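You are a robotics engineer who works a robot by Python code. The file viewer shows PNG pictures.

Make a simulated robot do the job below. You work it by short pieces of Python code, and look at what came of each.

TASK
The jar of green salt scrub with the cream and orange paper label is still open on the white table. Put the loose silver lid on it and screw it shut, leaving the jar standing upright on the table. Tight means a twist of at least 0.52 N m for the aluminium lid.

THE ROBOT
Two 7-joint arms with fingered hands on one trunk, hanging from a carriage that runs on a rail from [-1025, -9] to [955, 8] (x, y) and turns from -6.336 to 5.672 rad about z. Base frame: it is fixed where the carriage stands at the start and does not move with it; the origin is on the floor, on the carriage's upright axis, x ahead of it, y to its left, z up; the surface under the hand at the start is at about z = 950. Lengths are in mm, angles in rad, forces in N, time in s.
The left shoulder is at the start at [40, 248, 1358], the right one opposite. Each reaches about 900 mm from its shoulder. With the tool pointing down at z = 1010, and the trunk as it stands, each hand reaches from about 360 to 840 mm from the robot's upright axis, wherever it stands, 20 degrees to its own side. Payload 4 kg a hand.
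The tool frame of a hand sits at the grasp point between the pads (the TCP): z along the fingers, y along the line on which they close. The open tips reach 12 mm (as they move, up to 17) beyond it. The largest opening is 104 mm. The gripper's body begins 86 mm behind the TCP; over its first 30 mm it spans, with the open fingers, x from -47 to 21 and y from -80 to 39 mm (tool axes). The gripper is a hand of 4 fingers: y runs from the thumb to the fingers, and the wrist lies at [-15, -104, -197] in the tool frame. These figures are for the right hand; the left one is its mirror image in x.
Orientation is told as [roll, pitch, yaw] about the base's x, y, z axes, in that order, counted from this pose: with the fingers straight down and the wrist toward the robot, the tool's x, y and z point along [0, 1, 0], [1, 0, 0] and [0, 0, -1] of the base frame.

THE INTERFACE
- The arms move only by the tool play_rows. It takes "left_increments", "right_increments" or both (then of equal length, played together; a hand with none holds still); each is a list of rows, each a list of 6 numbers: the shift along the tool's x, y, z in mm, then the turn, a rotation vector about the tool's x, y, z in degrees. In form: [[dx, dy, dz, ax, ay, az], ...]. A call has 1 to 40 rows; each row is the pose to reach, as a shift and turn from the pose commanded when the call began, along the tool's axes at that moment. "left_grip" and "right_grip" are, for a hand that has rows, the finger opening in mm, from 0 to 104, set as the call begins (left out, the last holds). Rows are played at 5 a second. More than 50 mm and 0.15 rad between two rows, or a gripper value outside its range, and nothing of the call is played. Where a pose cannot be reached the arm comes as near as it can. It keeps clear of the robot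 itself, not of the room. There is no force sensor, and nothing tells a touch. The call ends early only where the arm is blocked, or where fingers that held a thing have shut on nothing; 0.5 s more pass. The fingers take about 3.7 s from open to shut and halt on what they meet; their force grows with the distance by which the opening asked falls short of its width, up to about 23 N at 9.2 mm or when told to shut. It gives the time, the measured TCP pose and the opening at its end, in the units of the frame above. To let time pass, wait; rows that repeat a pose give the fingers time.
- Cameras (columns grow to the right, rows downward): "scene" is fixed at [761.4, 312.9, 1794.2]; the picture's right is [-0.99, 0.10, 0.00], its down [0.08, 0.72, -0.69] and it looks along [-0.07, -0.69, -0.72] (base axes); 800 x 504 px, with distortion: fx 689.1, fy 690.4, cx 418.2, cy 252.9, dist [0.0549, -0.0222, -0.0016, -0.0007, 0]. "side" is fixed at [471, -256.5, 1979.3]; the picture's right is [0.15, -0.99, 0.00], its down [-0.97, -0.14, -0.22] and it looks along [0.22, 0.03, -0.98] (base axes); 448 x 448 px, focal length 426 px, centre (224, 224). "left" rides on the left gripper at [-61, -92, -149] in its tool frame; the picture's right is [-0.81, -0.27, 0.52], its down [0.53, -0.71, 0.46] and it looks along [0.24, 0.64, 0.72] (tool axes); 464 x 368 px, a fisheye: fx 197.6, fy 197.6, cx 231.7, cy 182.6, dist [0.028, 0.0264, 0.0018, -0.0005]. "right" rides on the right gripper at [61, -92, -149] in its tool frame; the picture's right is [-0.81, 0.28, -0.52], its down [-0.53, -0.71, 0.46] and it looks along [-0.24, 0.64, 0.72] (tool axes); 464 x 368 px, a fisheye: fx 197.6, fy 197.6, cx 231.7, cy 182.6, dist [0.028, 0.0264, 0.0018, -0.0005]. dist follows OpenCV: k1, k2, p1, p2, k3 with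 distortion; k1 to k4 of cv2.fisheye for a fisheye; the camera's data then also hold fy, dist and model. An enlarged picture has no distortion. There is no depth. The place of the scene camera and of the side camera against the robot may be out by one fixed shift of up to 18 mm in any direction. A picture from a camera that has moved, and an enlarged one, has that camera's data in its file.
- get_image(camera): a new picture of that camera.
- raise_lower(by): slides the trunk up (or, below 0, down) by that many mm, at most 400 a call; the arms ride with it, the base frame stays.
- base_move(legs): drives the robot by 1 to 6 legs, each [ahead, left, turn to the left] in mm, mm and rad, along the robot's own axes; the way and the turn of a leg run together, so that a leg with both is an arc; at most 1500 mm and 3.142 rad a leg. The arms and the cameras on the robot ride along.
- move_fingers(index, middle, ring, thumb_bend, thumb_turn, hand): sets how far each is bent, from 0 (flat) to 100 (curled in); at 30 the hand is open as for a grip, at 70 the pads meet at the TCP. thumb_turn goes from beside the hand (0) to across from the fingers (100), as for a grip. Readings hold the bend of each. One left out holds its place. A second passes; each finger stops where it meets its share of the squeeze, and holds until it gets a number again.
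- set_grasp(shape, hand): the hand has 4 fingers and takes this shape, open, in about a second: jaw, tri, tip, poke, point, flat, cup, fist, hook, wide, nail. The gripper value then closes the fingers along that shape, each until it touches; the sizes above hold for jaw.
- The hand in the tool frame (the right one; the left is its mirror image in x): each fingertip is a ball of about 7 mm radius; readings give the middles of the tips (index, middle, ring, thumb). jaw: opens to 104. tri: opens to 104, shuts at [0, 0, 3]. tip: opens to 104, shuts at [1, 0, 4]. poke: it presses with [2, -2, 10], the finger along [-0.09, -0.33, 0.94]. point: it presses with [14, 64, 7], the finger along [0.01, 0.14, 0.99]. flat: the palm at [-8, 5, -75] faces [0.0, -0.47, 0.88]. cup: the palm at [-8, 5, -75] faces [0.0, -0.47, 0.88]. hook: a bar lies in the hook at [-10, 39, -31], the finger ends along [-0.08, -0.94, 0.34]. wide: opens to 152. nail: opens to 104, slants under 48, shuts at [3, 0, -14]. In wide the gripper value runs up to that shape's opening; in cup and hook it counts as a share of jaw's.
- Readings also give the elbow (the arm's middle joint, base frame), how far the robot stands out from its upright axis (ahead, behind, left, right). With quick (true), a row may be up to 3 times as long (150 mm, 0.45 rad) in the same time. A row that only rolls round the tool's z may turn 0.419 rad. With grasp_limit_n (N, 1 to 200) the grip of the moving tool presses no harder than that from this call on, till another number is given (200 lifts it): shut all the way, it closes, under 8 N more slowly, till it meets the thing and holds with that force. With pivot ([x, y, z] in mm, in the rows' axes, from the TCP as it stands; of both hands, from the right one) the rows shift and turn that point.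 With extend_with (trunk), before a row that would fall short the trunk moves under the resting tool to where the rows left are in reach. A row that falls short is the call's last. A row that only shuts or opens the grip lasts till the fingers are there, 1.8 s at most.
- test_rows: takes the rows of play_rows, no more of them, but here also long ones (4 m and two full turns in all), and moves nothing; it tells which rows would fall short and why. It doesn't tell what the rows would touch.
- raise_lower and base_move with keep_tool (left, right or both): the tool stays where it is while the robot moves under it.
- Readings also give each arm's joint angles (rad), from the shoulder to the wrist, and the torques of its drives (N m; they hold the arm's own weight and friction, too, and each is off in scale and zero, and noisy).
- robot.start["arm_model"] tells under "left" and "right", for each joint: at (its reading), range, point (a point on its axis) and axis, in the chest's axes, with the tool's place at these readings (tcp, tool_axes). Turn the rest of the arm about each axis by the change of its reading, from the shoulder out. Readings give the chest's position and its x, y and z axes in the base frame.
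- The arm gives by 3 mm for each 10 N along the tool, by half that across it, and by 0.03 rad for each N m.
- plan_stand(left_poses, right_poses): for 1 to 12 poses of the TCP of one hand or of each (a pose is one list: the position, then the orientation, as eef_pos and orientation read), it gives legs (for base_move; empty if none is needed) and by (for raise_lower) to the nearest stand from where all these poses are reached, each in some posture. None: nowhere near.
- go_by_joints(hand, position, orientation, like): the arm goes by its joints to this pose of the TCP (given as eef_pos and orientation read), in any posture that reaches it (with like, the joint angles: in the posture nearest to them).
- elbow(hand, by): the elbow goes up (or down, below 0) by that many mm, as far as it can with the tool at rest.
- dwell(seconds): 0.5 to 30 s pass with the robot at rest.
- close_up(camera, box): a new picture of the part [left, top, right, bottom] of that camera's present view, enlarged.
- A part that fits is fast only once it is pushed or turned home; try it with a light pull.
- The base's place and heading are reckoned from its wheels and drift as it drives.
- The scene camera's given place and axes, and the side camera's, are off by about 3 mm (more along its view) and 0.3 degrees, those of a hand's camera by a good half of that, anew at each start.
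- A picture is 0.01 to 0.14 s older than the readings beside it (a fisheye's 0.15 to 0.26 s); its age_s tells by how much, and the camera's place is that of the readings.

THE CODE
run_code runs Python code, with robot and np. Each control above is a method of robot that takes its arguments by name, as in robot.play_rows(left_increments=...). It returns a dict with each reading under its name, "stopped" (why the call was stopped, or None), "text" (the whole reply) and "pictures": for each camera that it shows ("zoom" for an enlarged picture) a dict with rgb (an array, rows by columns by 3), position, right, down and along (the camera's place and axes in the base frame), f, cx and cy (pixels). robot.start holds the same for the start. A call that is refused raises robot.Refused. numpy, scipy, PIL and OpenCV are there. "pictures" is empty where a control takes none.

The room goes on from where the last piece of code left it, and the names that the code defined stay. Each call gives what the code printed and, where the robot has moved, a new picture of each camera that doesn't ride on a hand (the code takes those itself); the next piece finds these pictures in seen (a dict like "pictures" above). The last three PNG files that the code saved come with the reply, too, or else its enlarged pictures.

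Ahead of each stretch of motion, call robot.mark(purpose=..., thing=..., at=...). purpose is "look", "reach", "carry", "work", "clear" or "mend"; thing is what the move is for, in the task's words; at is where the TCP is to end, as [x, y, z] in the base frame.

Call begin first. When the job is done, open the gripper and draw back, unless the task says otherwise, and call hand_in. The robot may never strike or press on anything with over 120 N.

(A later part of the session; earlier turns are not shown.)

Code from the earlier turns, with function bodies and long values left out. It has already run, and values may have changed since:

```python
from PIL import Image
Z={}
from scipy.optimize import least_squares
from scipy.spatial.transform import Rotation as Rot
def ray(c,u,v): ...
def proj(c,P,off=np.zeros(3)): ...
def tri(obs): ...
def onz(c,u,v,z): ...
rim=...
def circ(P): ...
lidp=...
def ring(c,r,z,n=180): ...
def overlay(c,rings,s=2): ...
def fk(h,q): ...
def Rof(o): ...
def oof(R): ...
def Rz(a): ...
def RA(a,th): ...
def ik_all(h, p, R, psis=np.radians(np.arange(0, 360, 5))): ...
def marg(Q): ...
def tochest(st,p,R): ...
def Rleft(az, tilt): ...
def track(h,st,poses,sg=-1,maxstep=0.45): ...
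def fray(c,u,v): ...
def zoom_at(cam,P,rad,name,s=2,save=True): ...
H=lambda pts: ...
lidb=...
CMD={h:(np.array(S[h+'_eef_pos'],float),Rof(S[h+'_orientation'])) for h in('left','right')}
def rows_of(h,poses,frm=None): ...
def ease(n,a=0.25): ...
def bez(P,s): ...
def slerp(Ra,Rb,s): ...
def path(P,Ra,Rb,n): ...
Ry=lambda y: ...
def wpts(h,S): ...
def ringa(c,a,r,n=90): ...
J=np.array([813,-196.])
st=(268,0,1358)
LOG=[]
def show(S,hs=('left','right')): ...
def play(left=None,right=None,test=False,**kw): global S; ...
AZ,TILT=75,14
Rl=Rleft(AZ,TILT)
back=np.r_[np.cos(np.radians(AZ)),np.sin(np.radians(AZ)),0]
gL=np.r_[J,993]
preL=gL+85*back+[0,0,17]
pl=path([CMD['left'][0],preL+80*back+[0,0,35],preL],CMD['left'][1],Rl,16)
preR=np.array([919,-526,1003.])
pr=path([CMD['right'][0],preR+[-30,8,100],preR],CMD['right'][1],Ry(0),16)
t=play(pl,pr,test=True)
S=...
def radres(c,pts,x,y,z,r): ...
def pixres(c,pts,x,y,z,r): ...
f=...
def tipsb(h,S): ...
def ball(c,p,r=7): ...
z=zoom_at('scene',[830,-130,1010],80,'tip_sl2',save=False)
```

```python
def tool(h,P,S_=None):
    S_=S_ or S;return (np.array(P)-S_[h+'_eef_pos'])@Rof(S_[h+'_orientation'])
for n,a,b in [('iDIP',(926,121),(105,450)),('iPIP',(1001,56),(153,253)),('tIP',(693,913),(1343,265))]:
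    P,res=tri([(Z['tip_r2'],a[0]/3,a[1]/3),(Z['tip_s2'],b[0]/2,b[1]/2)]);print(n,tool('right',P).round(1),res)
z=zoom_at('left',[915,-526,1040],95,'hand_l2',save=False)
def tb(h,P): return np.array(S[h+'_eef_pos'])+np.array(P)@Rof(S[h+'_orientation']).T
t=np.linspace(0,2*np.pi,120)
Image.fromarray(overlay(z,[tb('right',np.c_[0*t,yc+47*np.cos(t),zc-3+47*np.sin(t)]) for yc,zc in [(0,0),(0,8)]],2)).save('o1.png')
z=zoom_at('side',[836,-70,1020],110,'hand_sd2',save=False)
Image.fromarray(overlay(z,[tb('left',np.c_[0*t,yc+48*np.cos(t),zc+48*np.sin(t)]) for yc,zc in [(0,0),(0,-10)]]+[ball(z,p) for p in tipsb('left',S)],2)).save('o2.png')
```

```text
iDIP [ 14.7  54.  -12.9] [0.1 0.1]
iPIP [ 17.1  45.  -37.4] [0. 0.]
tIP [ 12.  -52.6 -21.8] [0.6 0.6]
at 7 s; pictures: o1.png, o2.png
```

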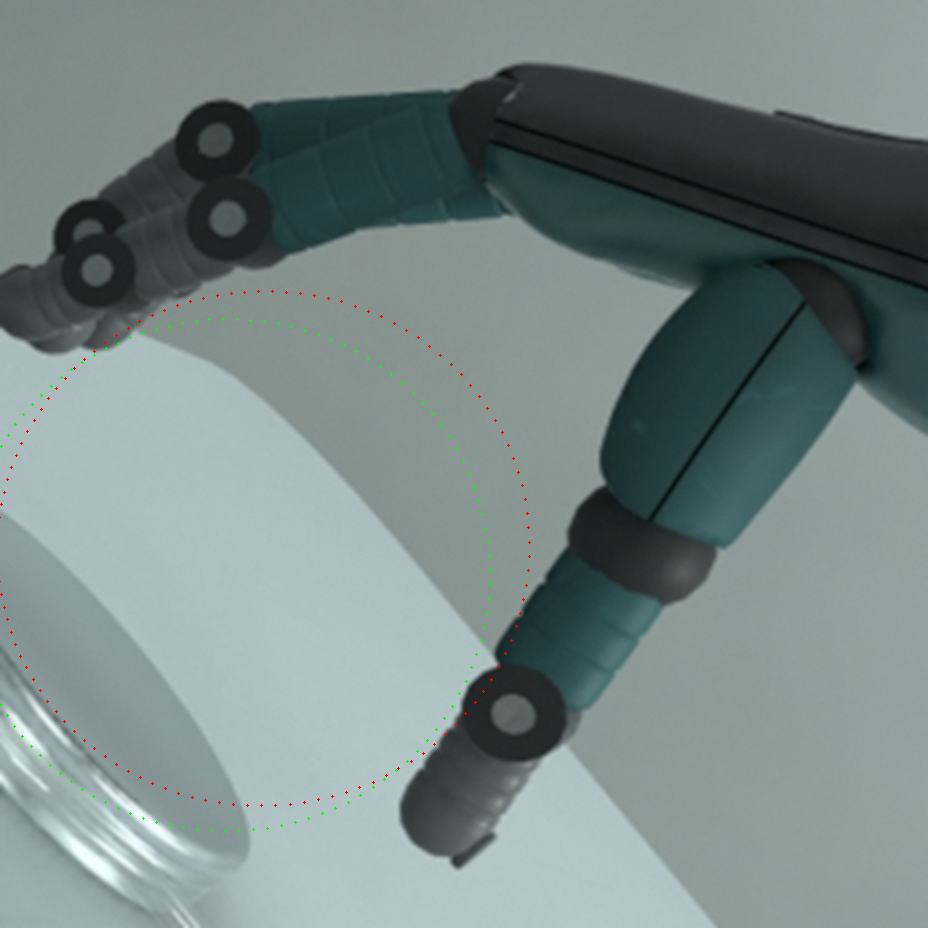

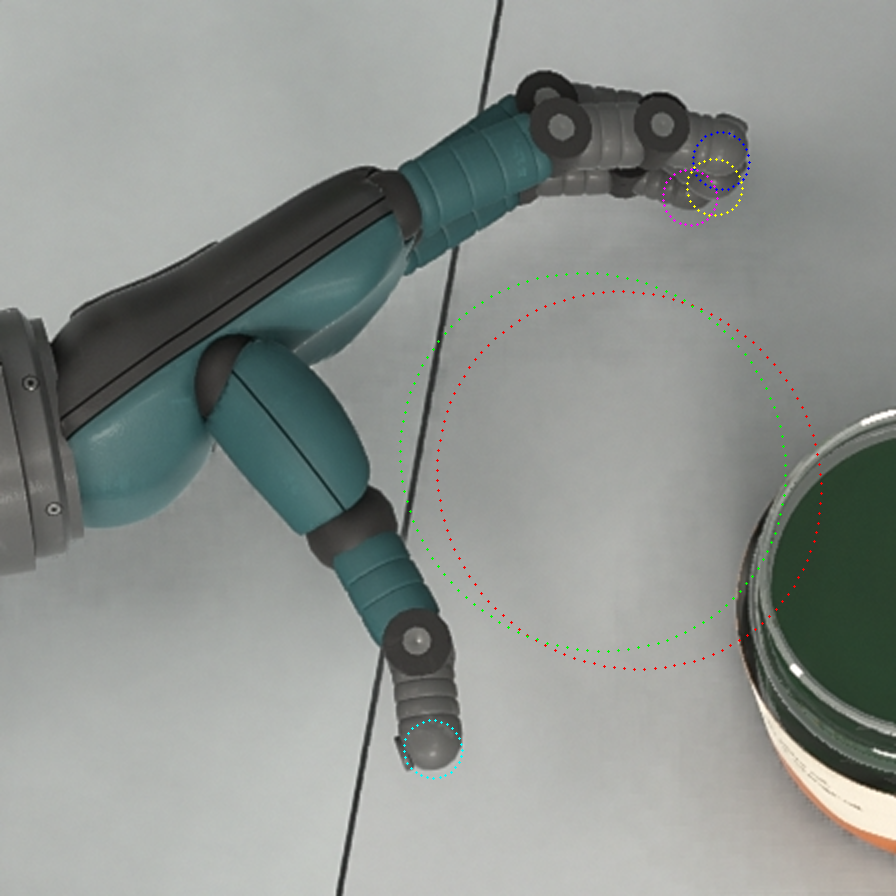

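```python
J=np.array([812.6,-195.8])
Rl=Rleft(AZ,10.5)@Rot.from_euler('z',-2,degrees=True).as_matrix()
print('y axis',Rl[:,1].round(3))
gL=np.r_[J,0]-Rl@np.array([0,4,-7.]);gL[2]=991
Q=ik_all('left',*tochest(st,gL,Rl));q=Q[np.abs(Q-S['left_joint angles']).sum(1).argmin()]
_,_,pts,axs=fk('left',q);a=abs(axs[5][2]);low=pts[5][2]+1358-42*a-37*np.sqrt(1-a*a);print(gL,q.round(2),'wrist z',pts[5][2]+1358,'axis z',a,'low',low)
OFF={h:np.array(S[h+'_eef_pos'])-CMD[h][0] for h in CMD}
gR=np.array([918.3,-526.2,964.3])
a=CMD['left'][0];b=gL-OFF['left']*0.7
pl=path([a,(a+b)/2+[0,0,-4],b],CMD['left'][1],Rl,9)
pr=path([CMD['right'][0],gR-OFF['right']*0.8],Ry(0),Ry(0),9)
t=play(pl,pr,test=True);print(t)
if 'short' not in t and Rl[2,1]<0 and low>960:
    robot.mark(purpose='reach',thing='the loose silver lid (right hand) and the jar (left hand)',at=list(gR))
    play(pl,pr);show(S)
    zoom_at('left',[919,-531,965],75,'lid_l3');zoom_at('scene',[813,-170,995],110,'jar_s3',s=1.5);zoom_at('right',[919,-531,960],70,'lid_r3')
```

```text
y axis [ 0.967 -0.253 -0.034]
[ 806.9506704  -201.43818652  991.        ] [ 0.44 -0.07 -0.65  1.08  1.61 -0.57  0.01] wrist z 1015.5308165653374 axis z 0.9816626973052821 low 967.2478138209776
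every row is in reach
left fingertips at the last pose, as now bent (base frame): [[890.0, -210.0, 997.0], [890.0, -207.0, 980.0], [893.0, -201.0, 964.0], [729.0, -166.0, 997.0]]
right fingertips at the last pose, as now bent (base frame): [[977.0, -520.0, 963.0], [978.0, -537.0, 962.0], [978.0, -554.0, 966.0], [860.0, -526.0, 964.0]]
NOTE ["left joints allow a turn about the tool's z of: [0.698, 0.0]", "right joints allow a turn about the tool's z of: [1.745, -0.698]"]
t 9.0 stopped None chest [268.5, 2.9, 1359.6]
left [807.7, -201.3, 992.3] [-1.389, 0.03, -0.248] w 150.8 bend [14.0, 16.0, 13.0, 0.0, 100.0] 
  tips [[-6.1, 82.9, -14.3], [11.2, 82.7, -12.9], [27.8, 83.7, -17.4], [0.1, -84.0, -14.9]] 
  q [0.478, -0.016, -0.761, 1.098, 1.723, -0.494, 0.009] tau [13.77, -7.05, 4.08, 8.21, 0.27, 0.14, 0.07] elbow [480.2, 223.3, 1081.5]
  err [ 1.5 -1.   0.5] [-0.15 -0.22  0.43]
right [919.2, -526.4, 965.3] [0.002, 0.001, -0.001] w 103.9 bend [30.0, 30.0, 30.0, 30.0, 97.0] 
  tips [[5.6, 58.3, 3.0], [-11.3, 58.3, 4.0], [-28.0, 59.0, -0.9], [0.3, -59.0, 2.4]] 
  q [0.581, 0.646, -0.098, 1.038, 0.759, -1.037, -0.281] tau [14.99, 10.34, 3.22, 7.53, 0.11, 0.52, 0.0] elbow [477.8, -437.4, 1155.1]
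  err [ 0.7 -0.6 -0.7] [ 0.11  0.06 -0.06]
at 9 s; pictures: scene, side, lid_l3.png, jar_s3.png, lid_r3.png
```

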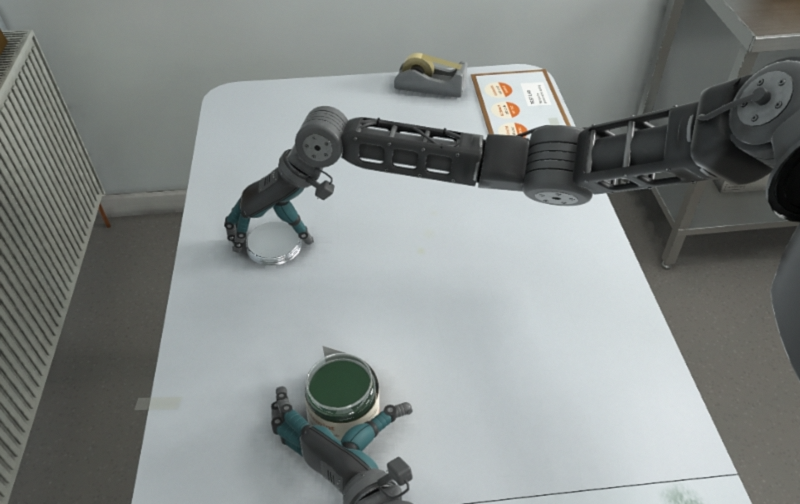

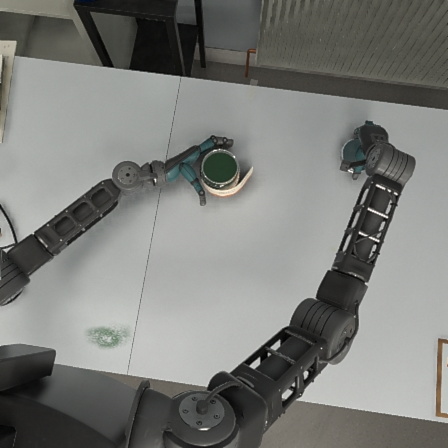

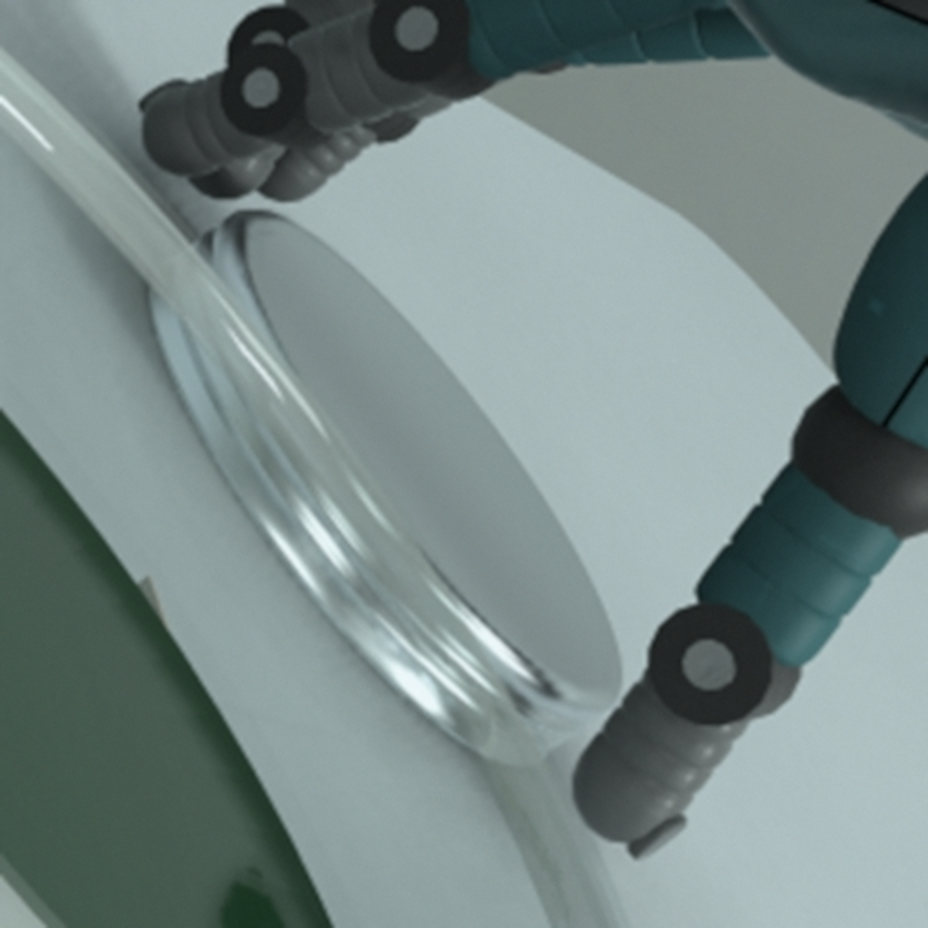

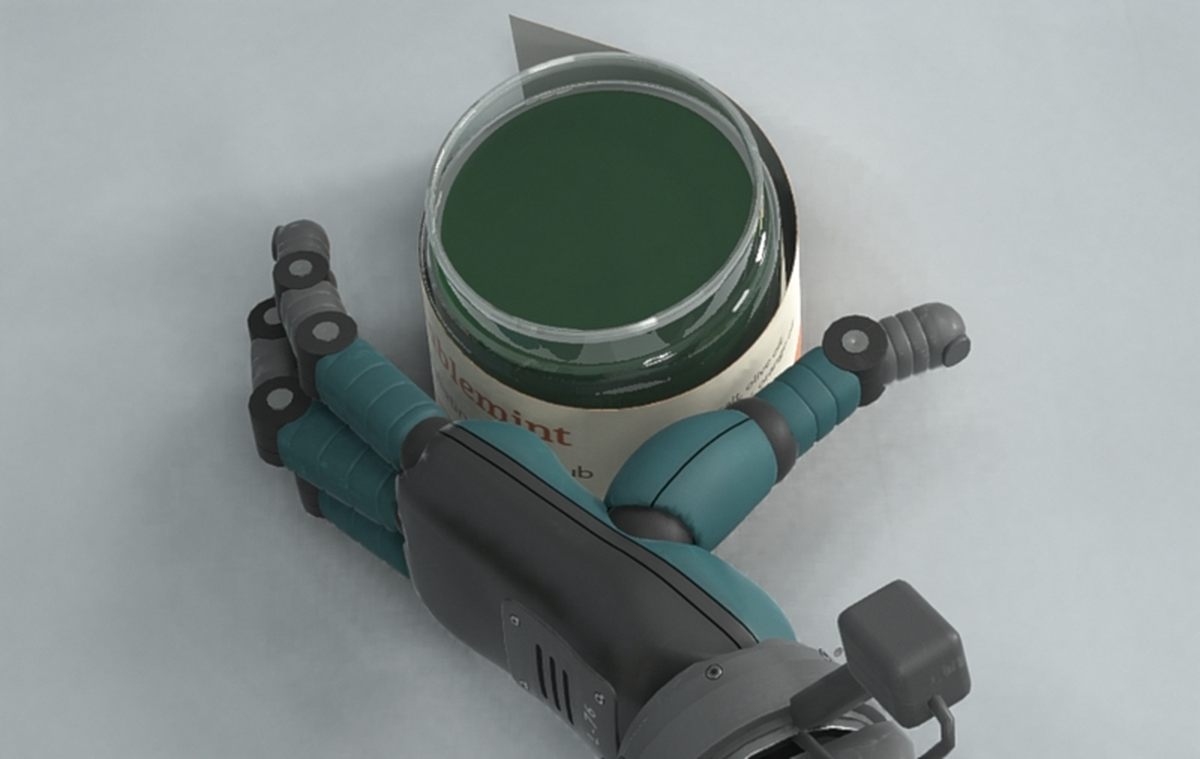

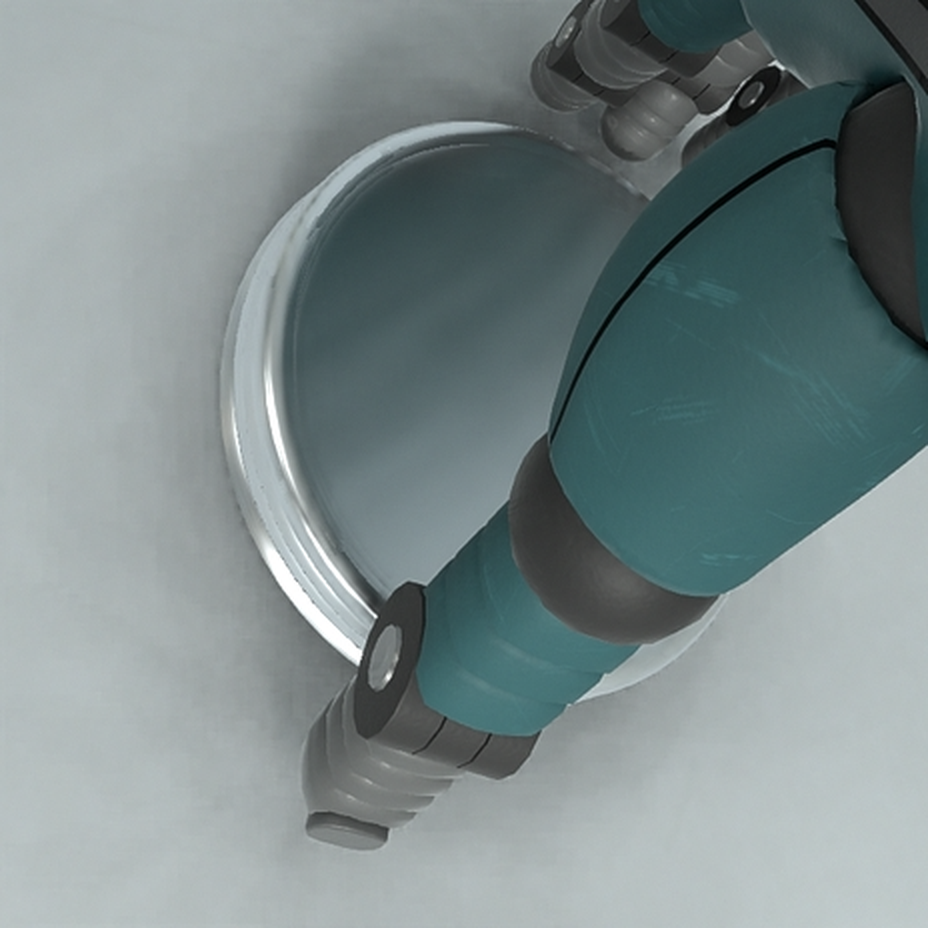

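```python
z=Z['lid_l3']
Image.fromarray(overlay(z,[ring([919,-531.5],45.7,951),ring([919,-531.5],44.3,966)]+[ball(z,p) for p in tipsb('right',S)],3)).save('o1.png')
lidb['lid_r3']=H([(221,390),(226,330),(245,270),(285,212),(226,460),(248,530),(285,590),(325,637),(352,660),(600,698),(650,677),(700,635)])
lidp['lid_r3']=H([(360,148),(410,126),(465,121),(530,128),(590,154),(635,184),(262,370),(270,290),(298,220),(278,475),(320,555)])
for z in (947,950,953): print('bottom',z,np.round(circ(np.array([onz(Z['lid_r3'],u,v,z) for u,v in lidb['lid_r3']])),1))
f=least_squares(lambda p:sum([radres(Z[n],lidb[n],*p) for n in ('lid_r1','lid_r2','lid_r3')],[]),[919,-531,951,45.7]);print('lid bottom',f.x.round(1),f.fun.std())
```

```text
bottom 947 [ 922.8 -534.4   48.9    0.7]
bottom 950 [ 921.1 -533.1   48.     0.6]
bottom 953 [ 919.4 -531.8   47.2    0.6]
lid bottom [ 919.2 -531.6  952.7   46.7] 0.5744691355487234
at 9 s; pictures: o1.png
```

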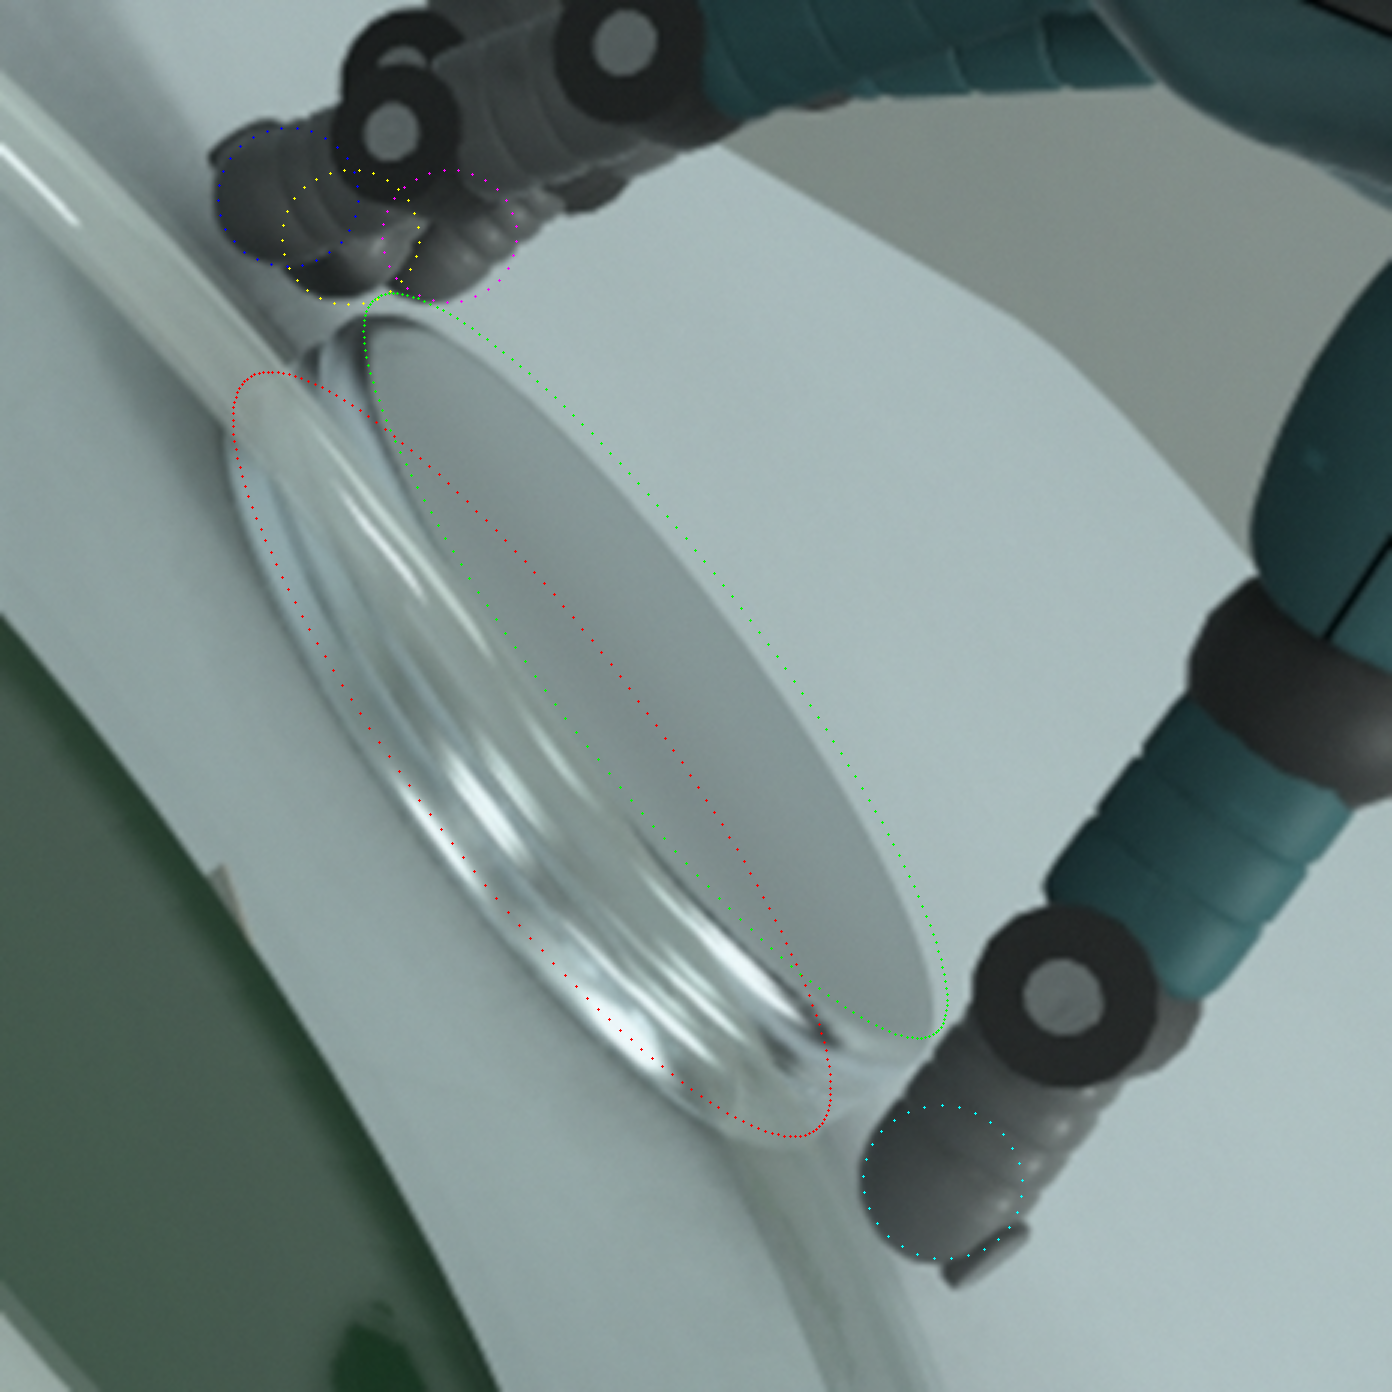

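```python
robot.mark(purpose='reach',thing='the loose silver lid (right hand) and the jar (left hand)',at=[918.5,-526.3,964])
pl=[(CMD['left'][0]+[0,0,-0.8],Rl)]*11
pr=[(CMD['right'][0]+[-0.4,0,-1.2],Ry(0))]*11
play(pl,pr,left_grip=0,right_grip=0);show(S)
zoom_at('left',[919,-531,965],75,'lid_l4');zoom_at('scene',[813,-170,995],110,'jar_s4',s=1.5);zoom_at('side',[813,-185,995],100,'jar_sd4');zoom_at('right',[919,-531,960],70,'lid_r4',save=False);S4=S
```

```text
NOTE ["left joints allow a turn about the tool's z of: [0.698, 0.0]", "right joints allow a turn about the tool's z of: [1.745, -0.698]"]
t 11.7 stopped None chest [268.5, 3.0, 1359.6]
left [807.2, -200.7, 990.4] [-1.387, 0.025, -0.248] w 94.8 bend [32.0, 38.0, 40.0, 0.0, 98.0] 
  tips [[-6.6, 56.6, 3.8], [11.4, 47.9, 4.5], [27.2, 46.8, 0.6], [-0.6, -66.9, -1.4]] 
  q [0.475, -0.019, -0.756, 1.094, 1.728, -0.497, -0.005] tau [13.78, -7.02, 4.51, 8.17, 0.49, 0.19, 0.01] elbow [476.4, 221.9, 1082.6]
  err [ 1.  -0.4 -0.6] [-0.11 -0.52  0.43]
right [918.4, -526.1, 964.6] [0.002, 0.001, -0.001] w 82.7 bend [38.0, 38.0, 41.0, 40.0, 99.0] 
  tips [[5.9, 48.2, 3.7], [-11.0, 49.6, 4.2], [-28.4, 44.4, 0.1], [0.1, -47.5, 2.9]] 
  q [0.581, 0.646, -0.098, 1.037, 0.759, -1.033, -0.283] tau [15.53, 10.31, 2.88, 7.53, 0.14, 0.52, -0.07] elbow [477.8, -437.4, 1155.1]
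  err [ 0.3 -0.3 -0.2] [ 0.11  0.06 -0.06]
at 12 s; pictures: scene, side, lid_l4.png, jar_s4.png, jar_sd4.png
```

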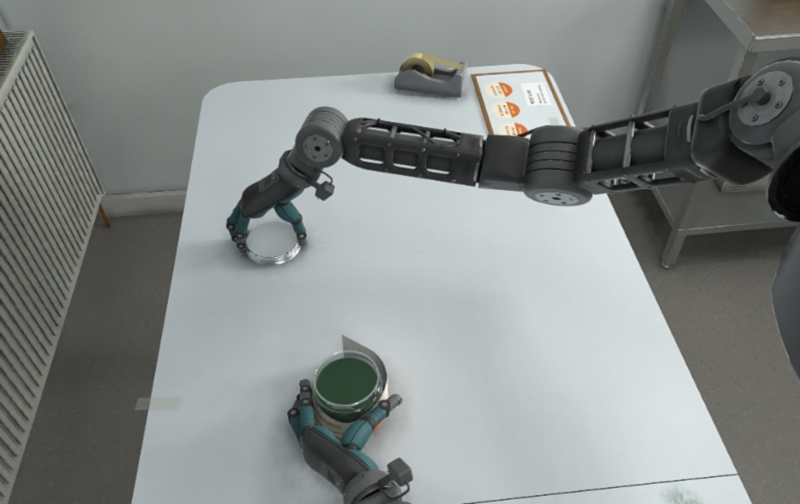

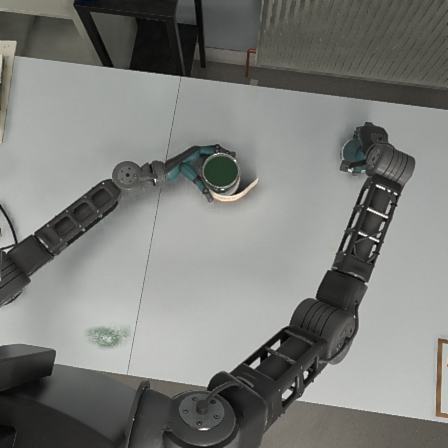

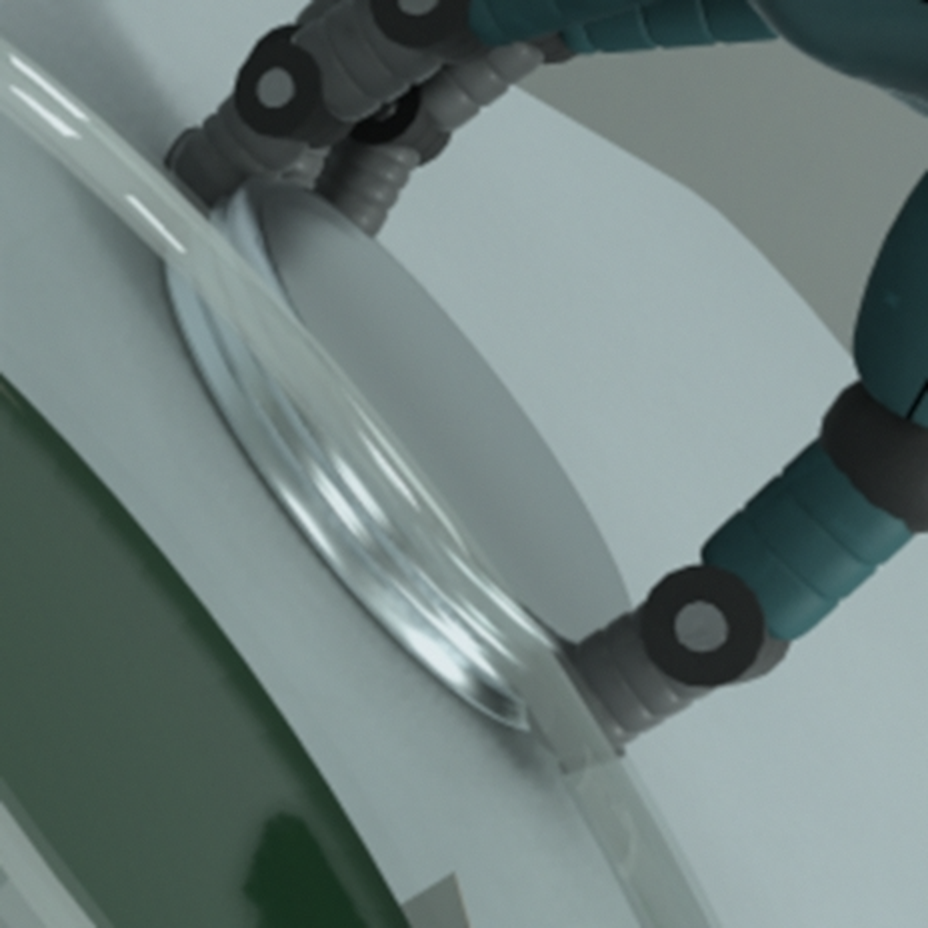

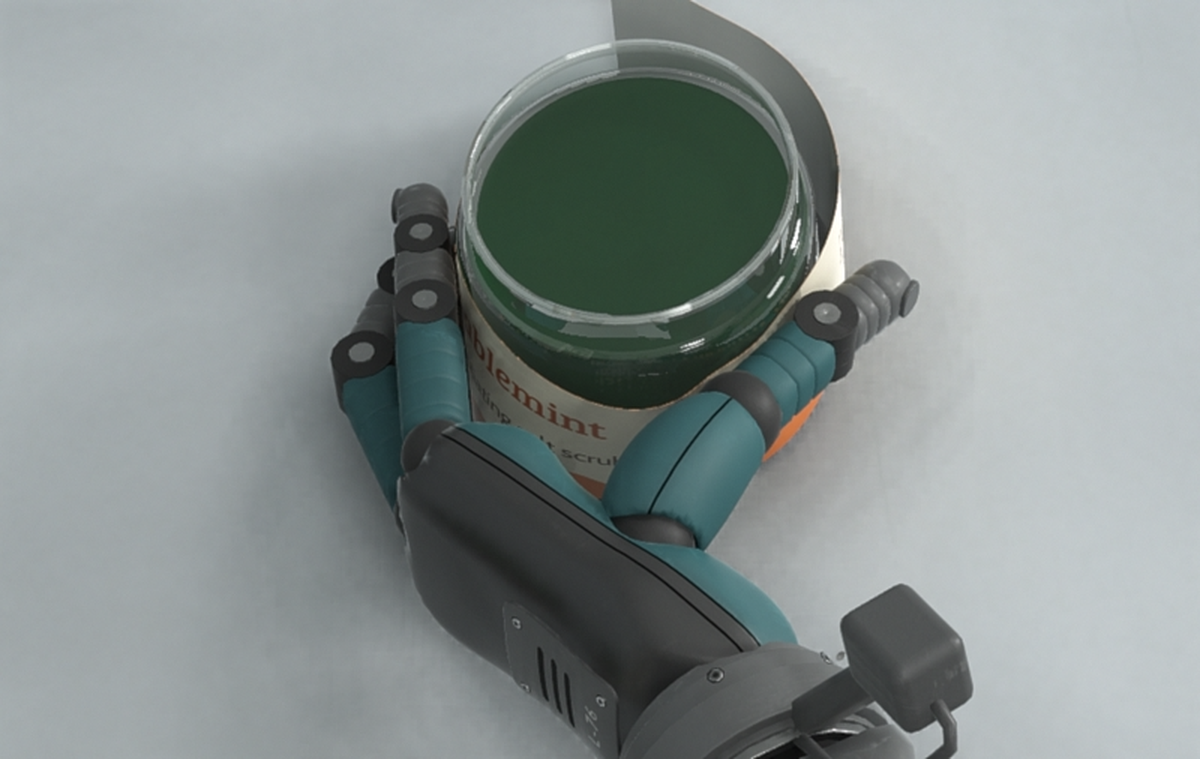

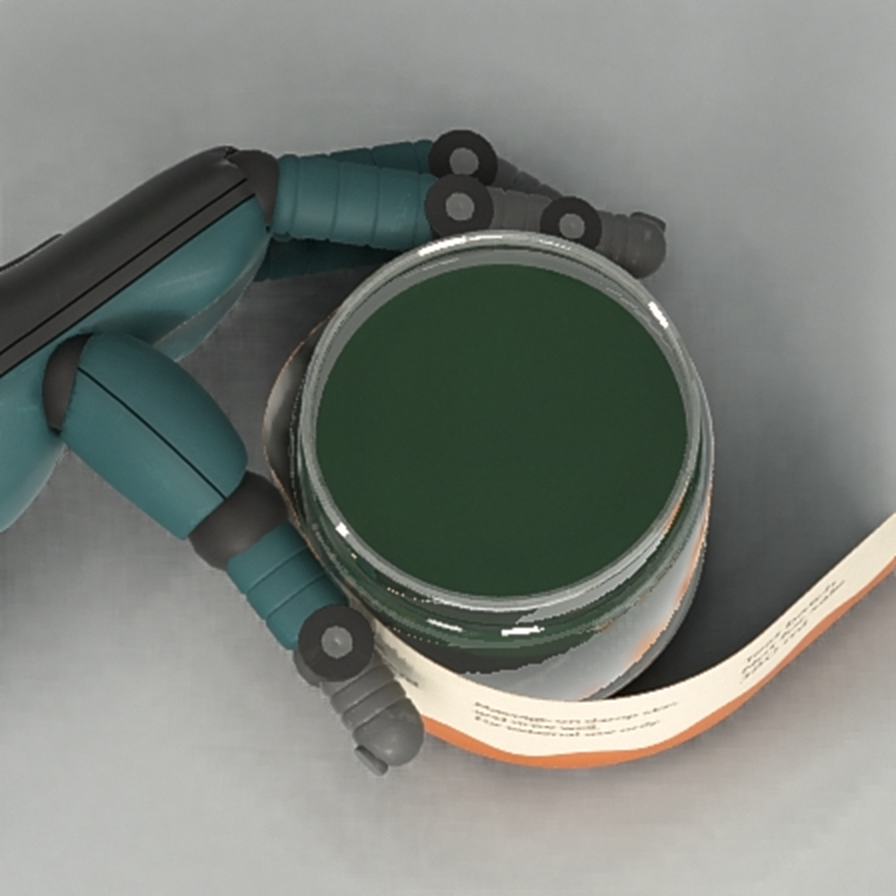

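```python
z=Z['lid_r4'];Image.fromarray(overlay(z,[ring([919,-531.5],45.7,951),ring([919,-531.5],44.3,966)]+[ball(z,p) for p in tipsb('right',S)],3)).save('o1.png')
z=zoom_at('scene',[919,-528,970],70,'lid_s4',save=False)
Image.fromarray(overlay(z,[ring([919,-531.5],45.7,949.5),ring([919,-531.5],44.3,964.5)]+[ball(z,p) for p in tipsb('right',S)],2)).save('o2.png')
z=zoom_at('right',[805,-198,990],95,'jar_r4',save=False)
Image.fromarray(overlay(z,[ball(z,p) for p in tipsb('left',S)],3)).save('o3.png')
```

```text
Traceback (most recent call last):
  File "code22", line 5, in <module>
    z=zoom_at('right',[805,-198,990],95,'jar_r4',save=False)
  File "code12", line 7, in zoom_at
    z=robot.close_up(camera=cam,box=box)['pictures']['zoom'];Z[name]=z;Z[name+'_full']=c
      ~~~~~~~~~~~~~~^^^^^^^^^^^^^^^^^^^^
Refused: -32 is not a number from 0 to 464
at 12 s; pictures: o1.png, o2.png
```

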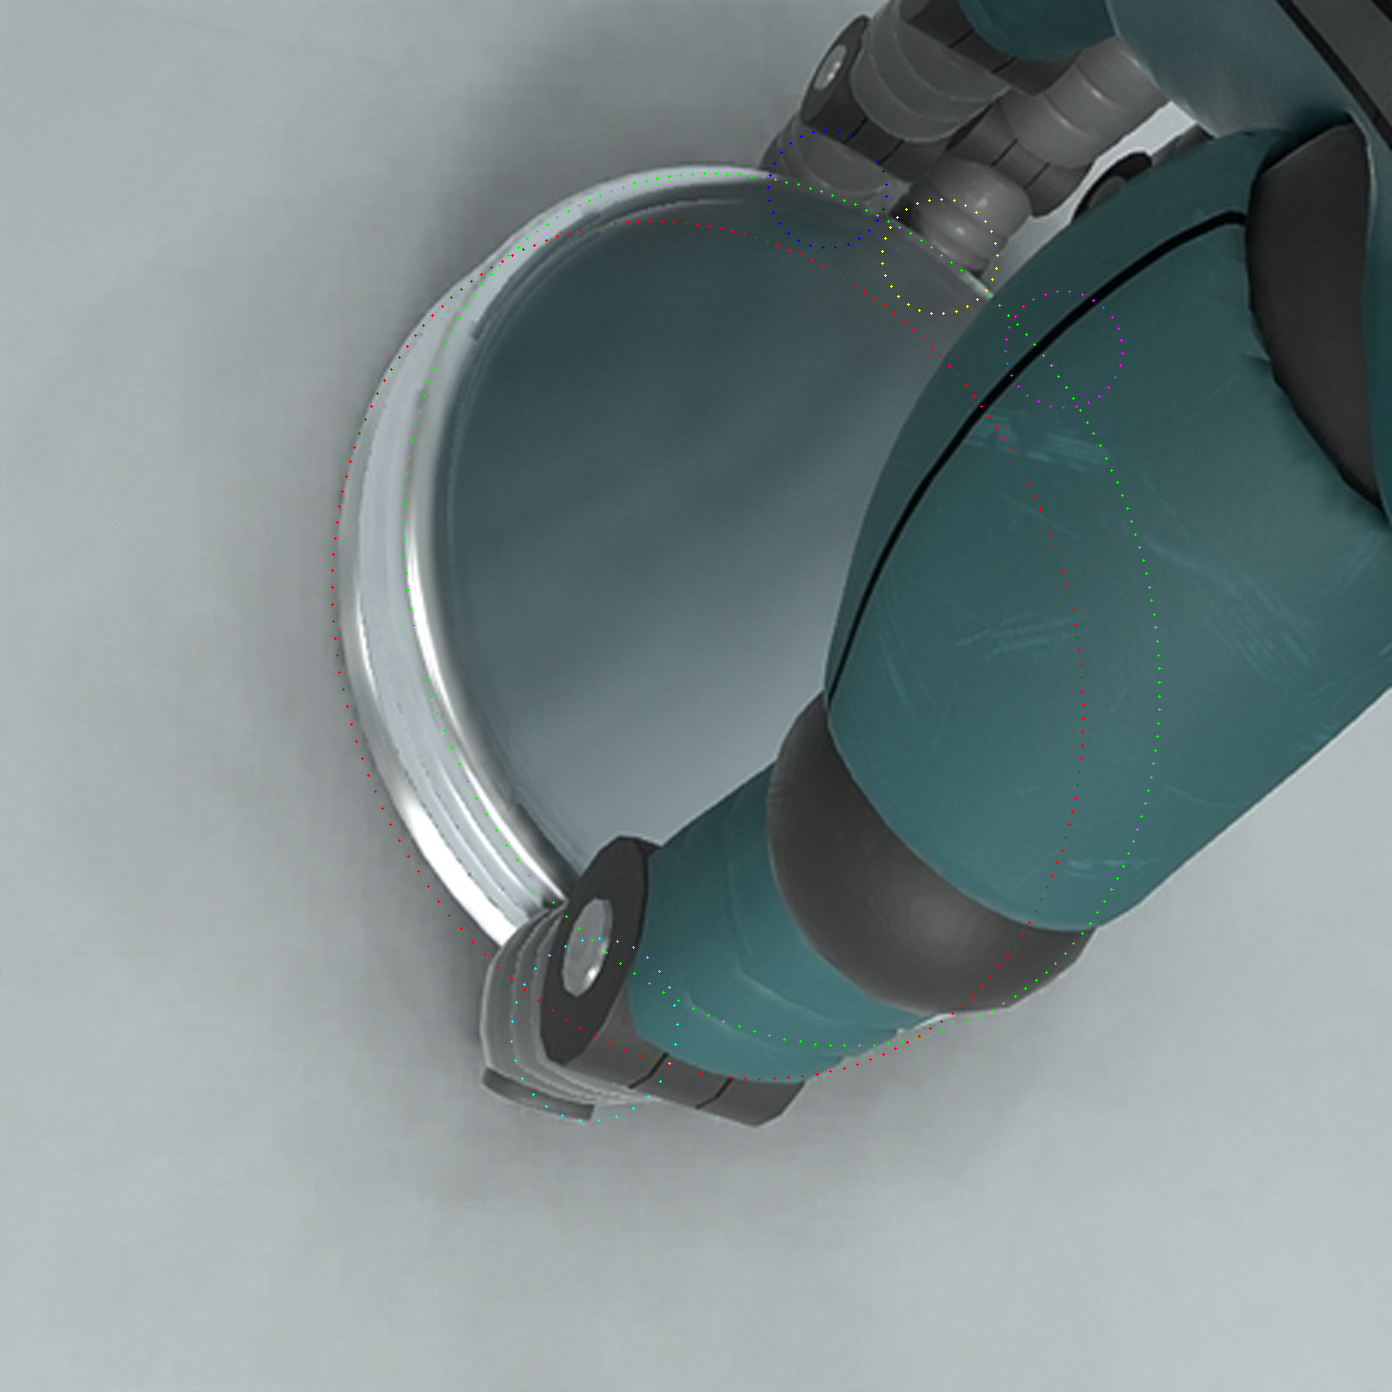

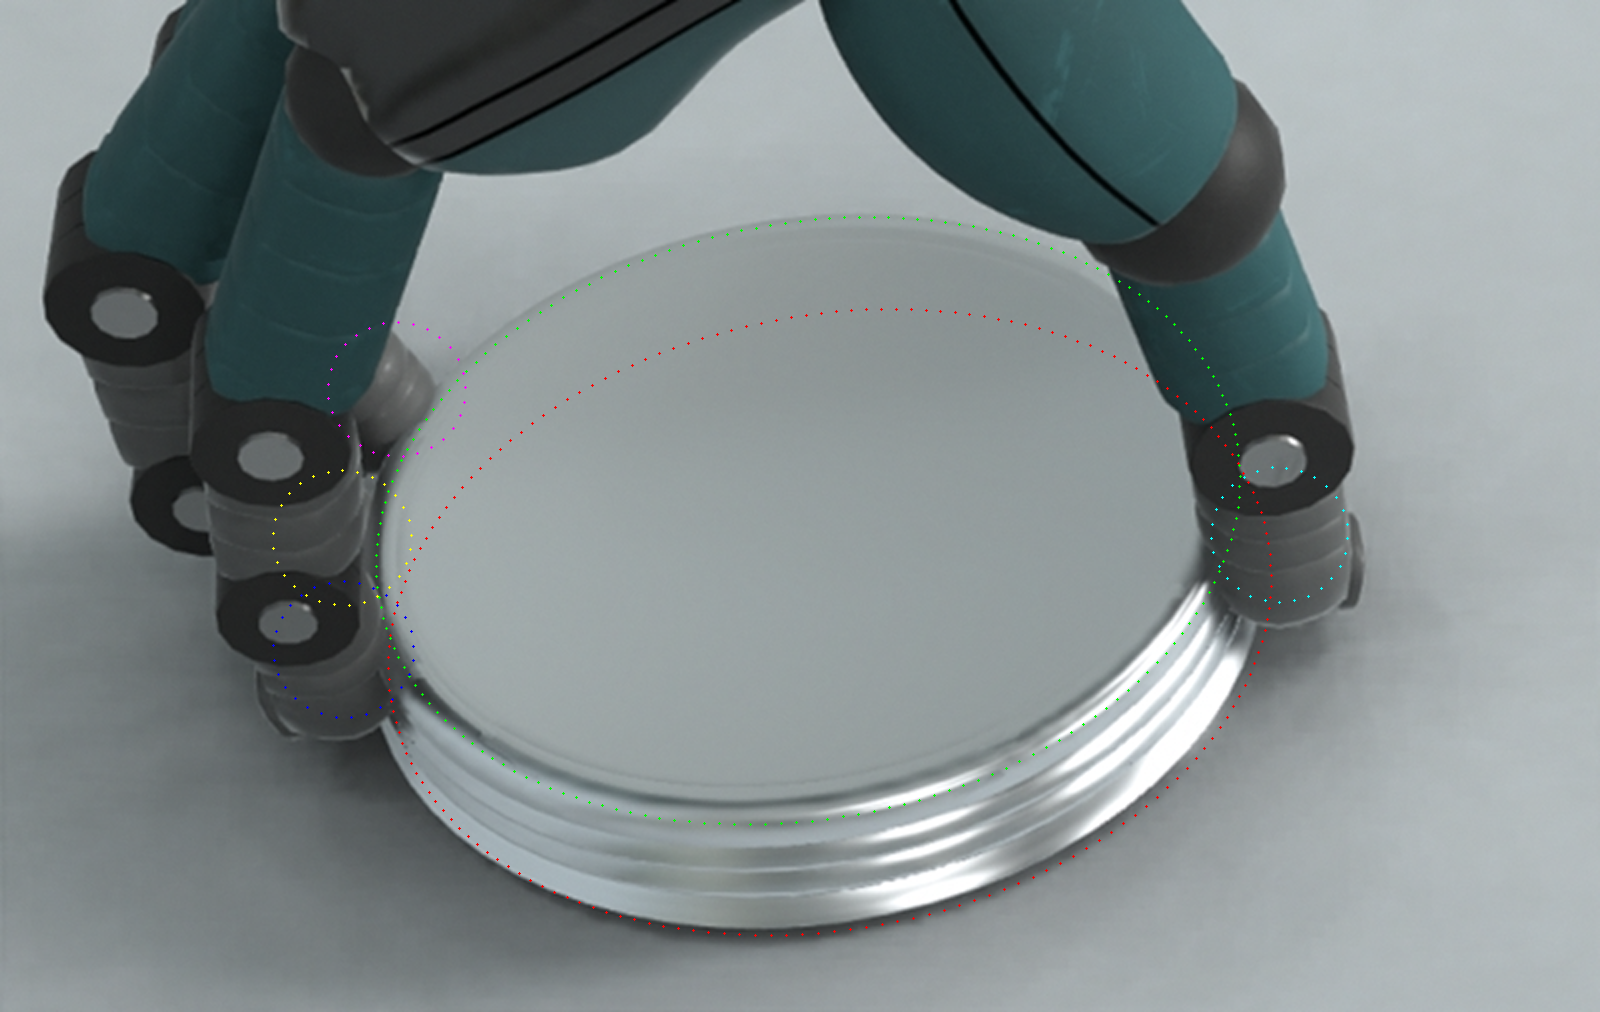

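```python
rim['jar_s4']=[(u/1.5,v/1.5) for u,v in [(461,195),(540,68),(635,39),(730,62),(785,120),(800,172),(770,255),(700,310),(625,324),(540,305),(480,255)]]
rim['jar_sd4']=H([(299,425),(345,300),(420,247),(505,229),(600,256),(670,320),(701,420),(660,540),(590,595),(505,611),(400,587),(325,517)])
cs={}
for n in ('jar_scene','jar_s4','jar_side','jar_sd4'):
    cs[n]=np.array(circ(np.array([onz(Z[n],u,v,1031) for u,v in rim[n]])));print(n,cs[n].round(1))
J1=J+((cs['jar_s4']-cs['jar_scene'])[:2]+(cs['jar_sd4']-cs['jar_side'])[:2])/2;print('jar now',J1)
zoom_at('left',np.r_[J1,1020],70,'jar_l4',save=False)
Y0=150;lidoff=np.array([-5.5,0.8,0])
end=np.r_[J1,1060]-Ry(Y0)@lidoff
a=CMD['right'][0];n=25;ss=ease(n,0.2)
P=[a,a+[0,0,110],end+[35,-110,35],end]
pr=[(bez(P,s),Ry(Y0*np.clip((s-0.03)/0.97,0,1))) for s in ss]
for p,R in pr[::2]: print(p.round(),round(np.linalg.norm(p[:2]-J1)))
t=play(right=pr,test=True);print(t)
if 'short' not in t:
    robot.mark(purpose='carry',thing='the silver lid',at=list(map(float,end)))
    play(right=pr);show(S);S5=S
    zoom_at('left',np.r_[J1,1040],70,'l5');zoom_at('right',np.r_[J1,1040],75,'r5');zoom_at('scene',np.r_[J1,1035],75,'s5',s=1.5);zoom_at('side',np.r_[J1,1035],80,'sd5',save=False)
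```

```text
jar_scene [ 810.5 -194.7   42.6    0.4]
jar_s4 [ 801.7 -198.1   42.8    0.3]
jar_side [ 815.2 -195.9   42.5    0.3]
jar_sd4 [ 806.4 -198.5   43.3    0.2]
jar now [ 803.81891317 -198.80661754]
[ 918. -526.  966.] 346
[ 918. -525.  979.] 345
[ 915. -516. 1002.] 336
[ 907. -497. 1026.] 316
[ 897. -469. 1045.] 286
[ 884. -435. 1059.] 249
[ 869. -396. 1069.] 208
[ 854. -354. 1074.] 163
[ 839. -311. 1076.] 118
[ 824. -269. 1073.] 73
[ 811. -232. 1067.] 34
[ 804. -211. 1062.] 12
[ 802. -204. 1060.] 6
every row is in reach
right fingertips at the last pose, as now bent (base frame): [[758.0, -185.0, 1055.0], [766.0, -170.0, 1055.0], [778.0, -157.0, 1059.0], [844.0, -228.0, 1056.0]]
NOTE ["right joints allow a turn about the tool's z of: [4.712, -1.222]"]
t 17.0 stopped None chest [268.5, 3.0, 1359.8]
left [807.3, -200.6, 990.7] [-1.388, 0.025, -0.248] w 98.7 bend [35.0, 37.0, 39.0, 33.0, 98.0] 
  tips [[-5.8, 52.3, 5.7], [11.2, 49.7, 3.4], [28.0, 47.4, 0.4], [-0.5, -54.9, 3.0]] 
  q [0.473, -0.021, -0.752, 1.093, 1.731, -0.499, -0.012] tau [14.4, -7.59, 3.54, 7.43, 0.38, 0.1, 0.1] elbow [480.9, 224.2, 1080.0]
  err [ 1.1 -0.3 -0.3] [-0.16 -0.51  0.43]
right [803.4, -203.2, 1058.3] [0.003, 0.003, 2.616] w 80.7 bend [39.0, 38.0, 41.0, 42.0, 99.0] 
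  tips [[5.9, 48.2, 3.7], [-11.0, 49.6, 4.2], [-26.8, 45.3, -0.4], [0.1, -47.5, 2.9]] 
  q [1.154, 0.545, -1.126, 1.15, 1.74, -1.92, -1.981] tau [19.49, 2.36, 5.79, 3.55, 0.52, -0.32, -0.04] elbow [578.6, -389.4, 1250.8]
  err [ 1.6  0.8 -1.7] [-0.23 -0.06 -0.11]
at 17 s; pictures: scene, side, l5.png, r5.png, s5.png
```

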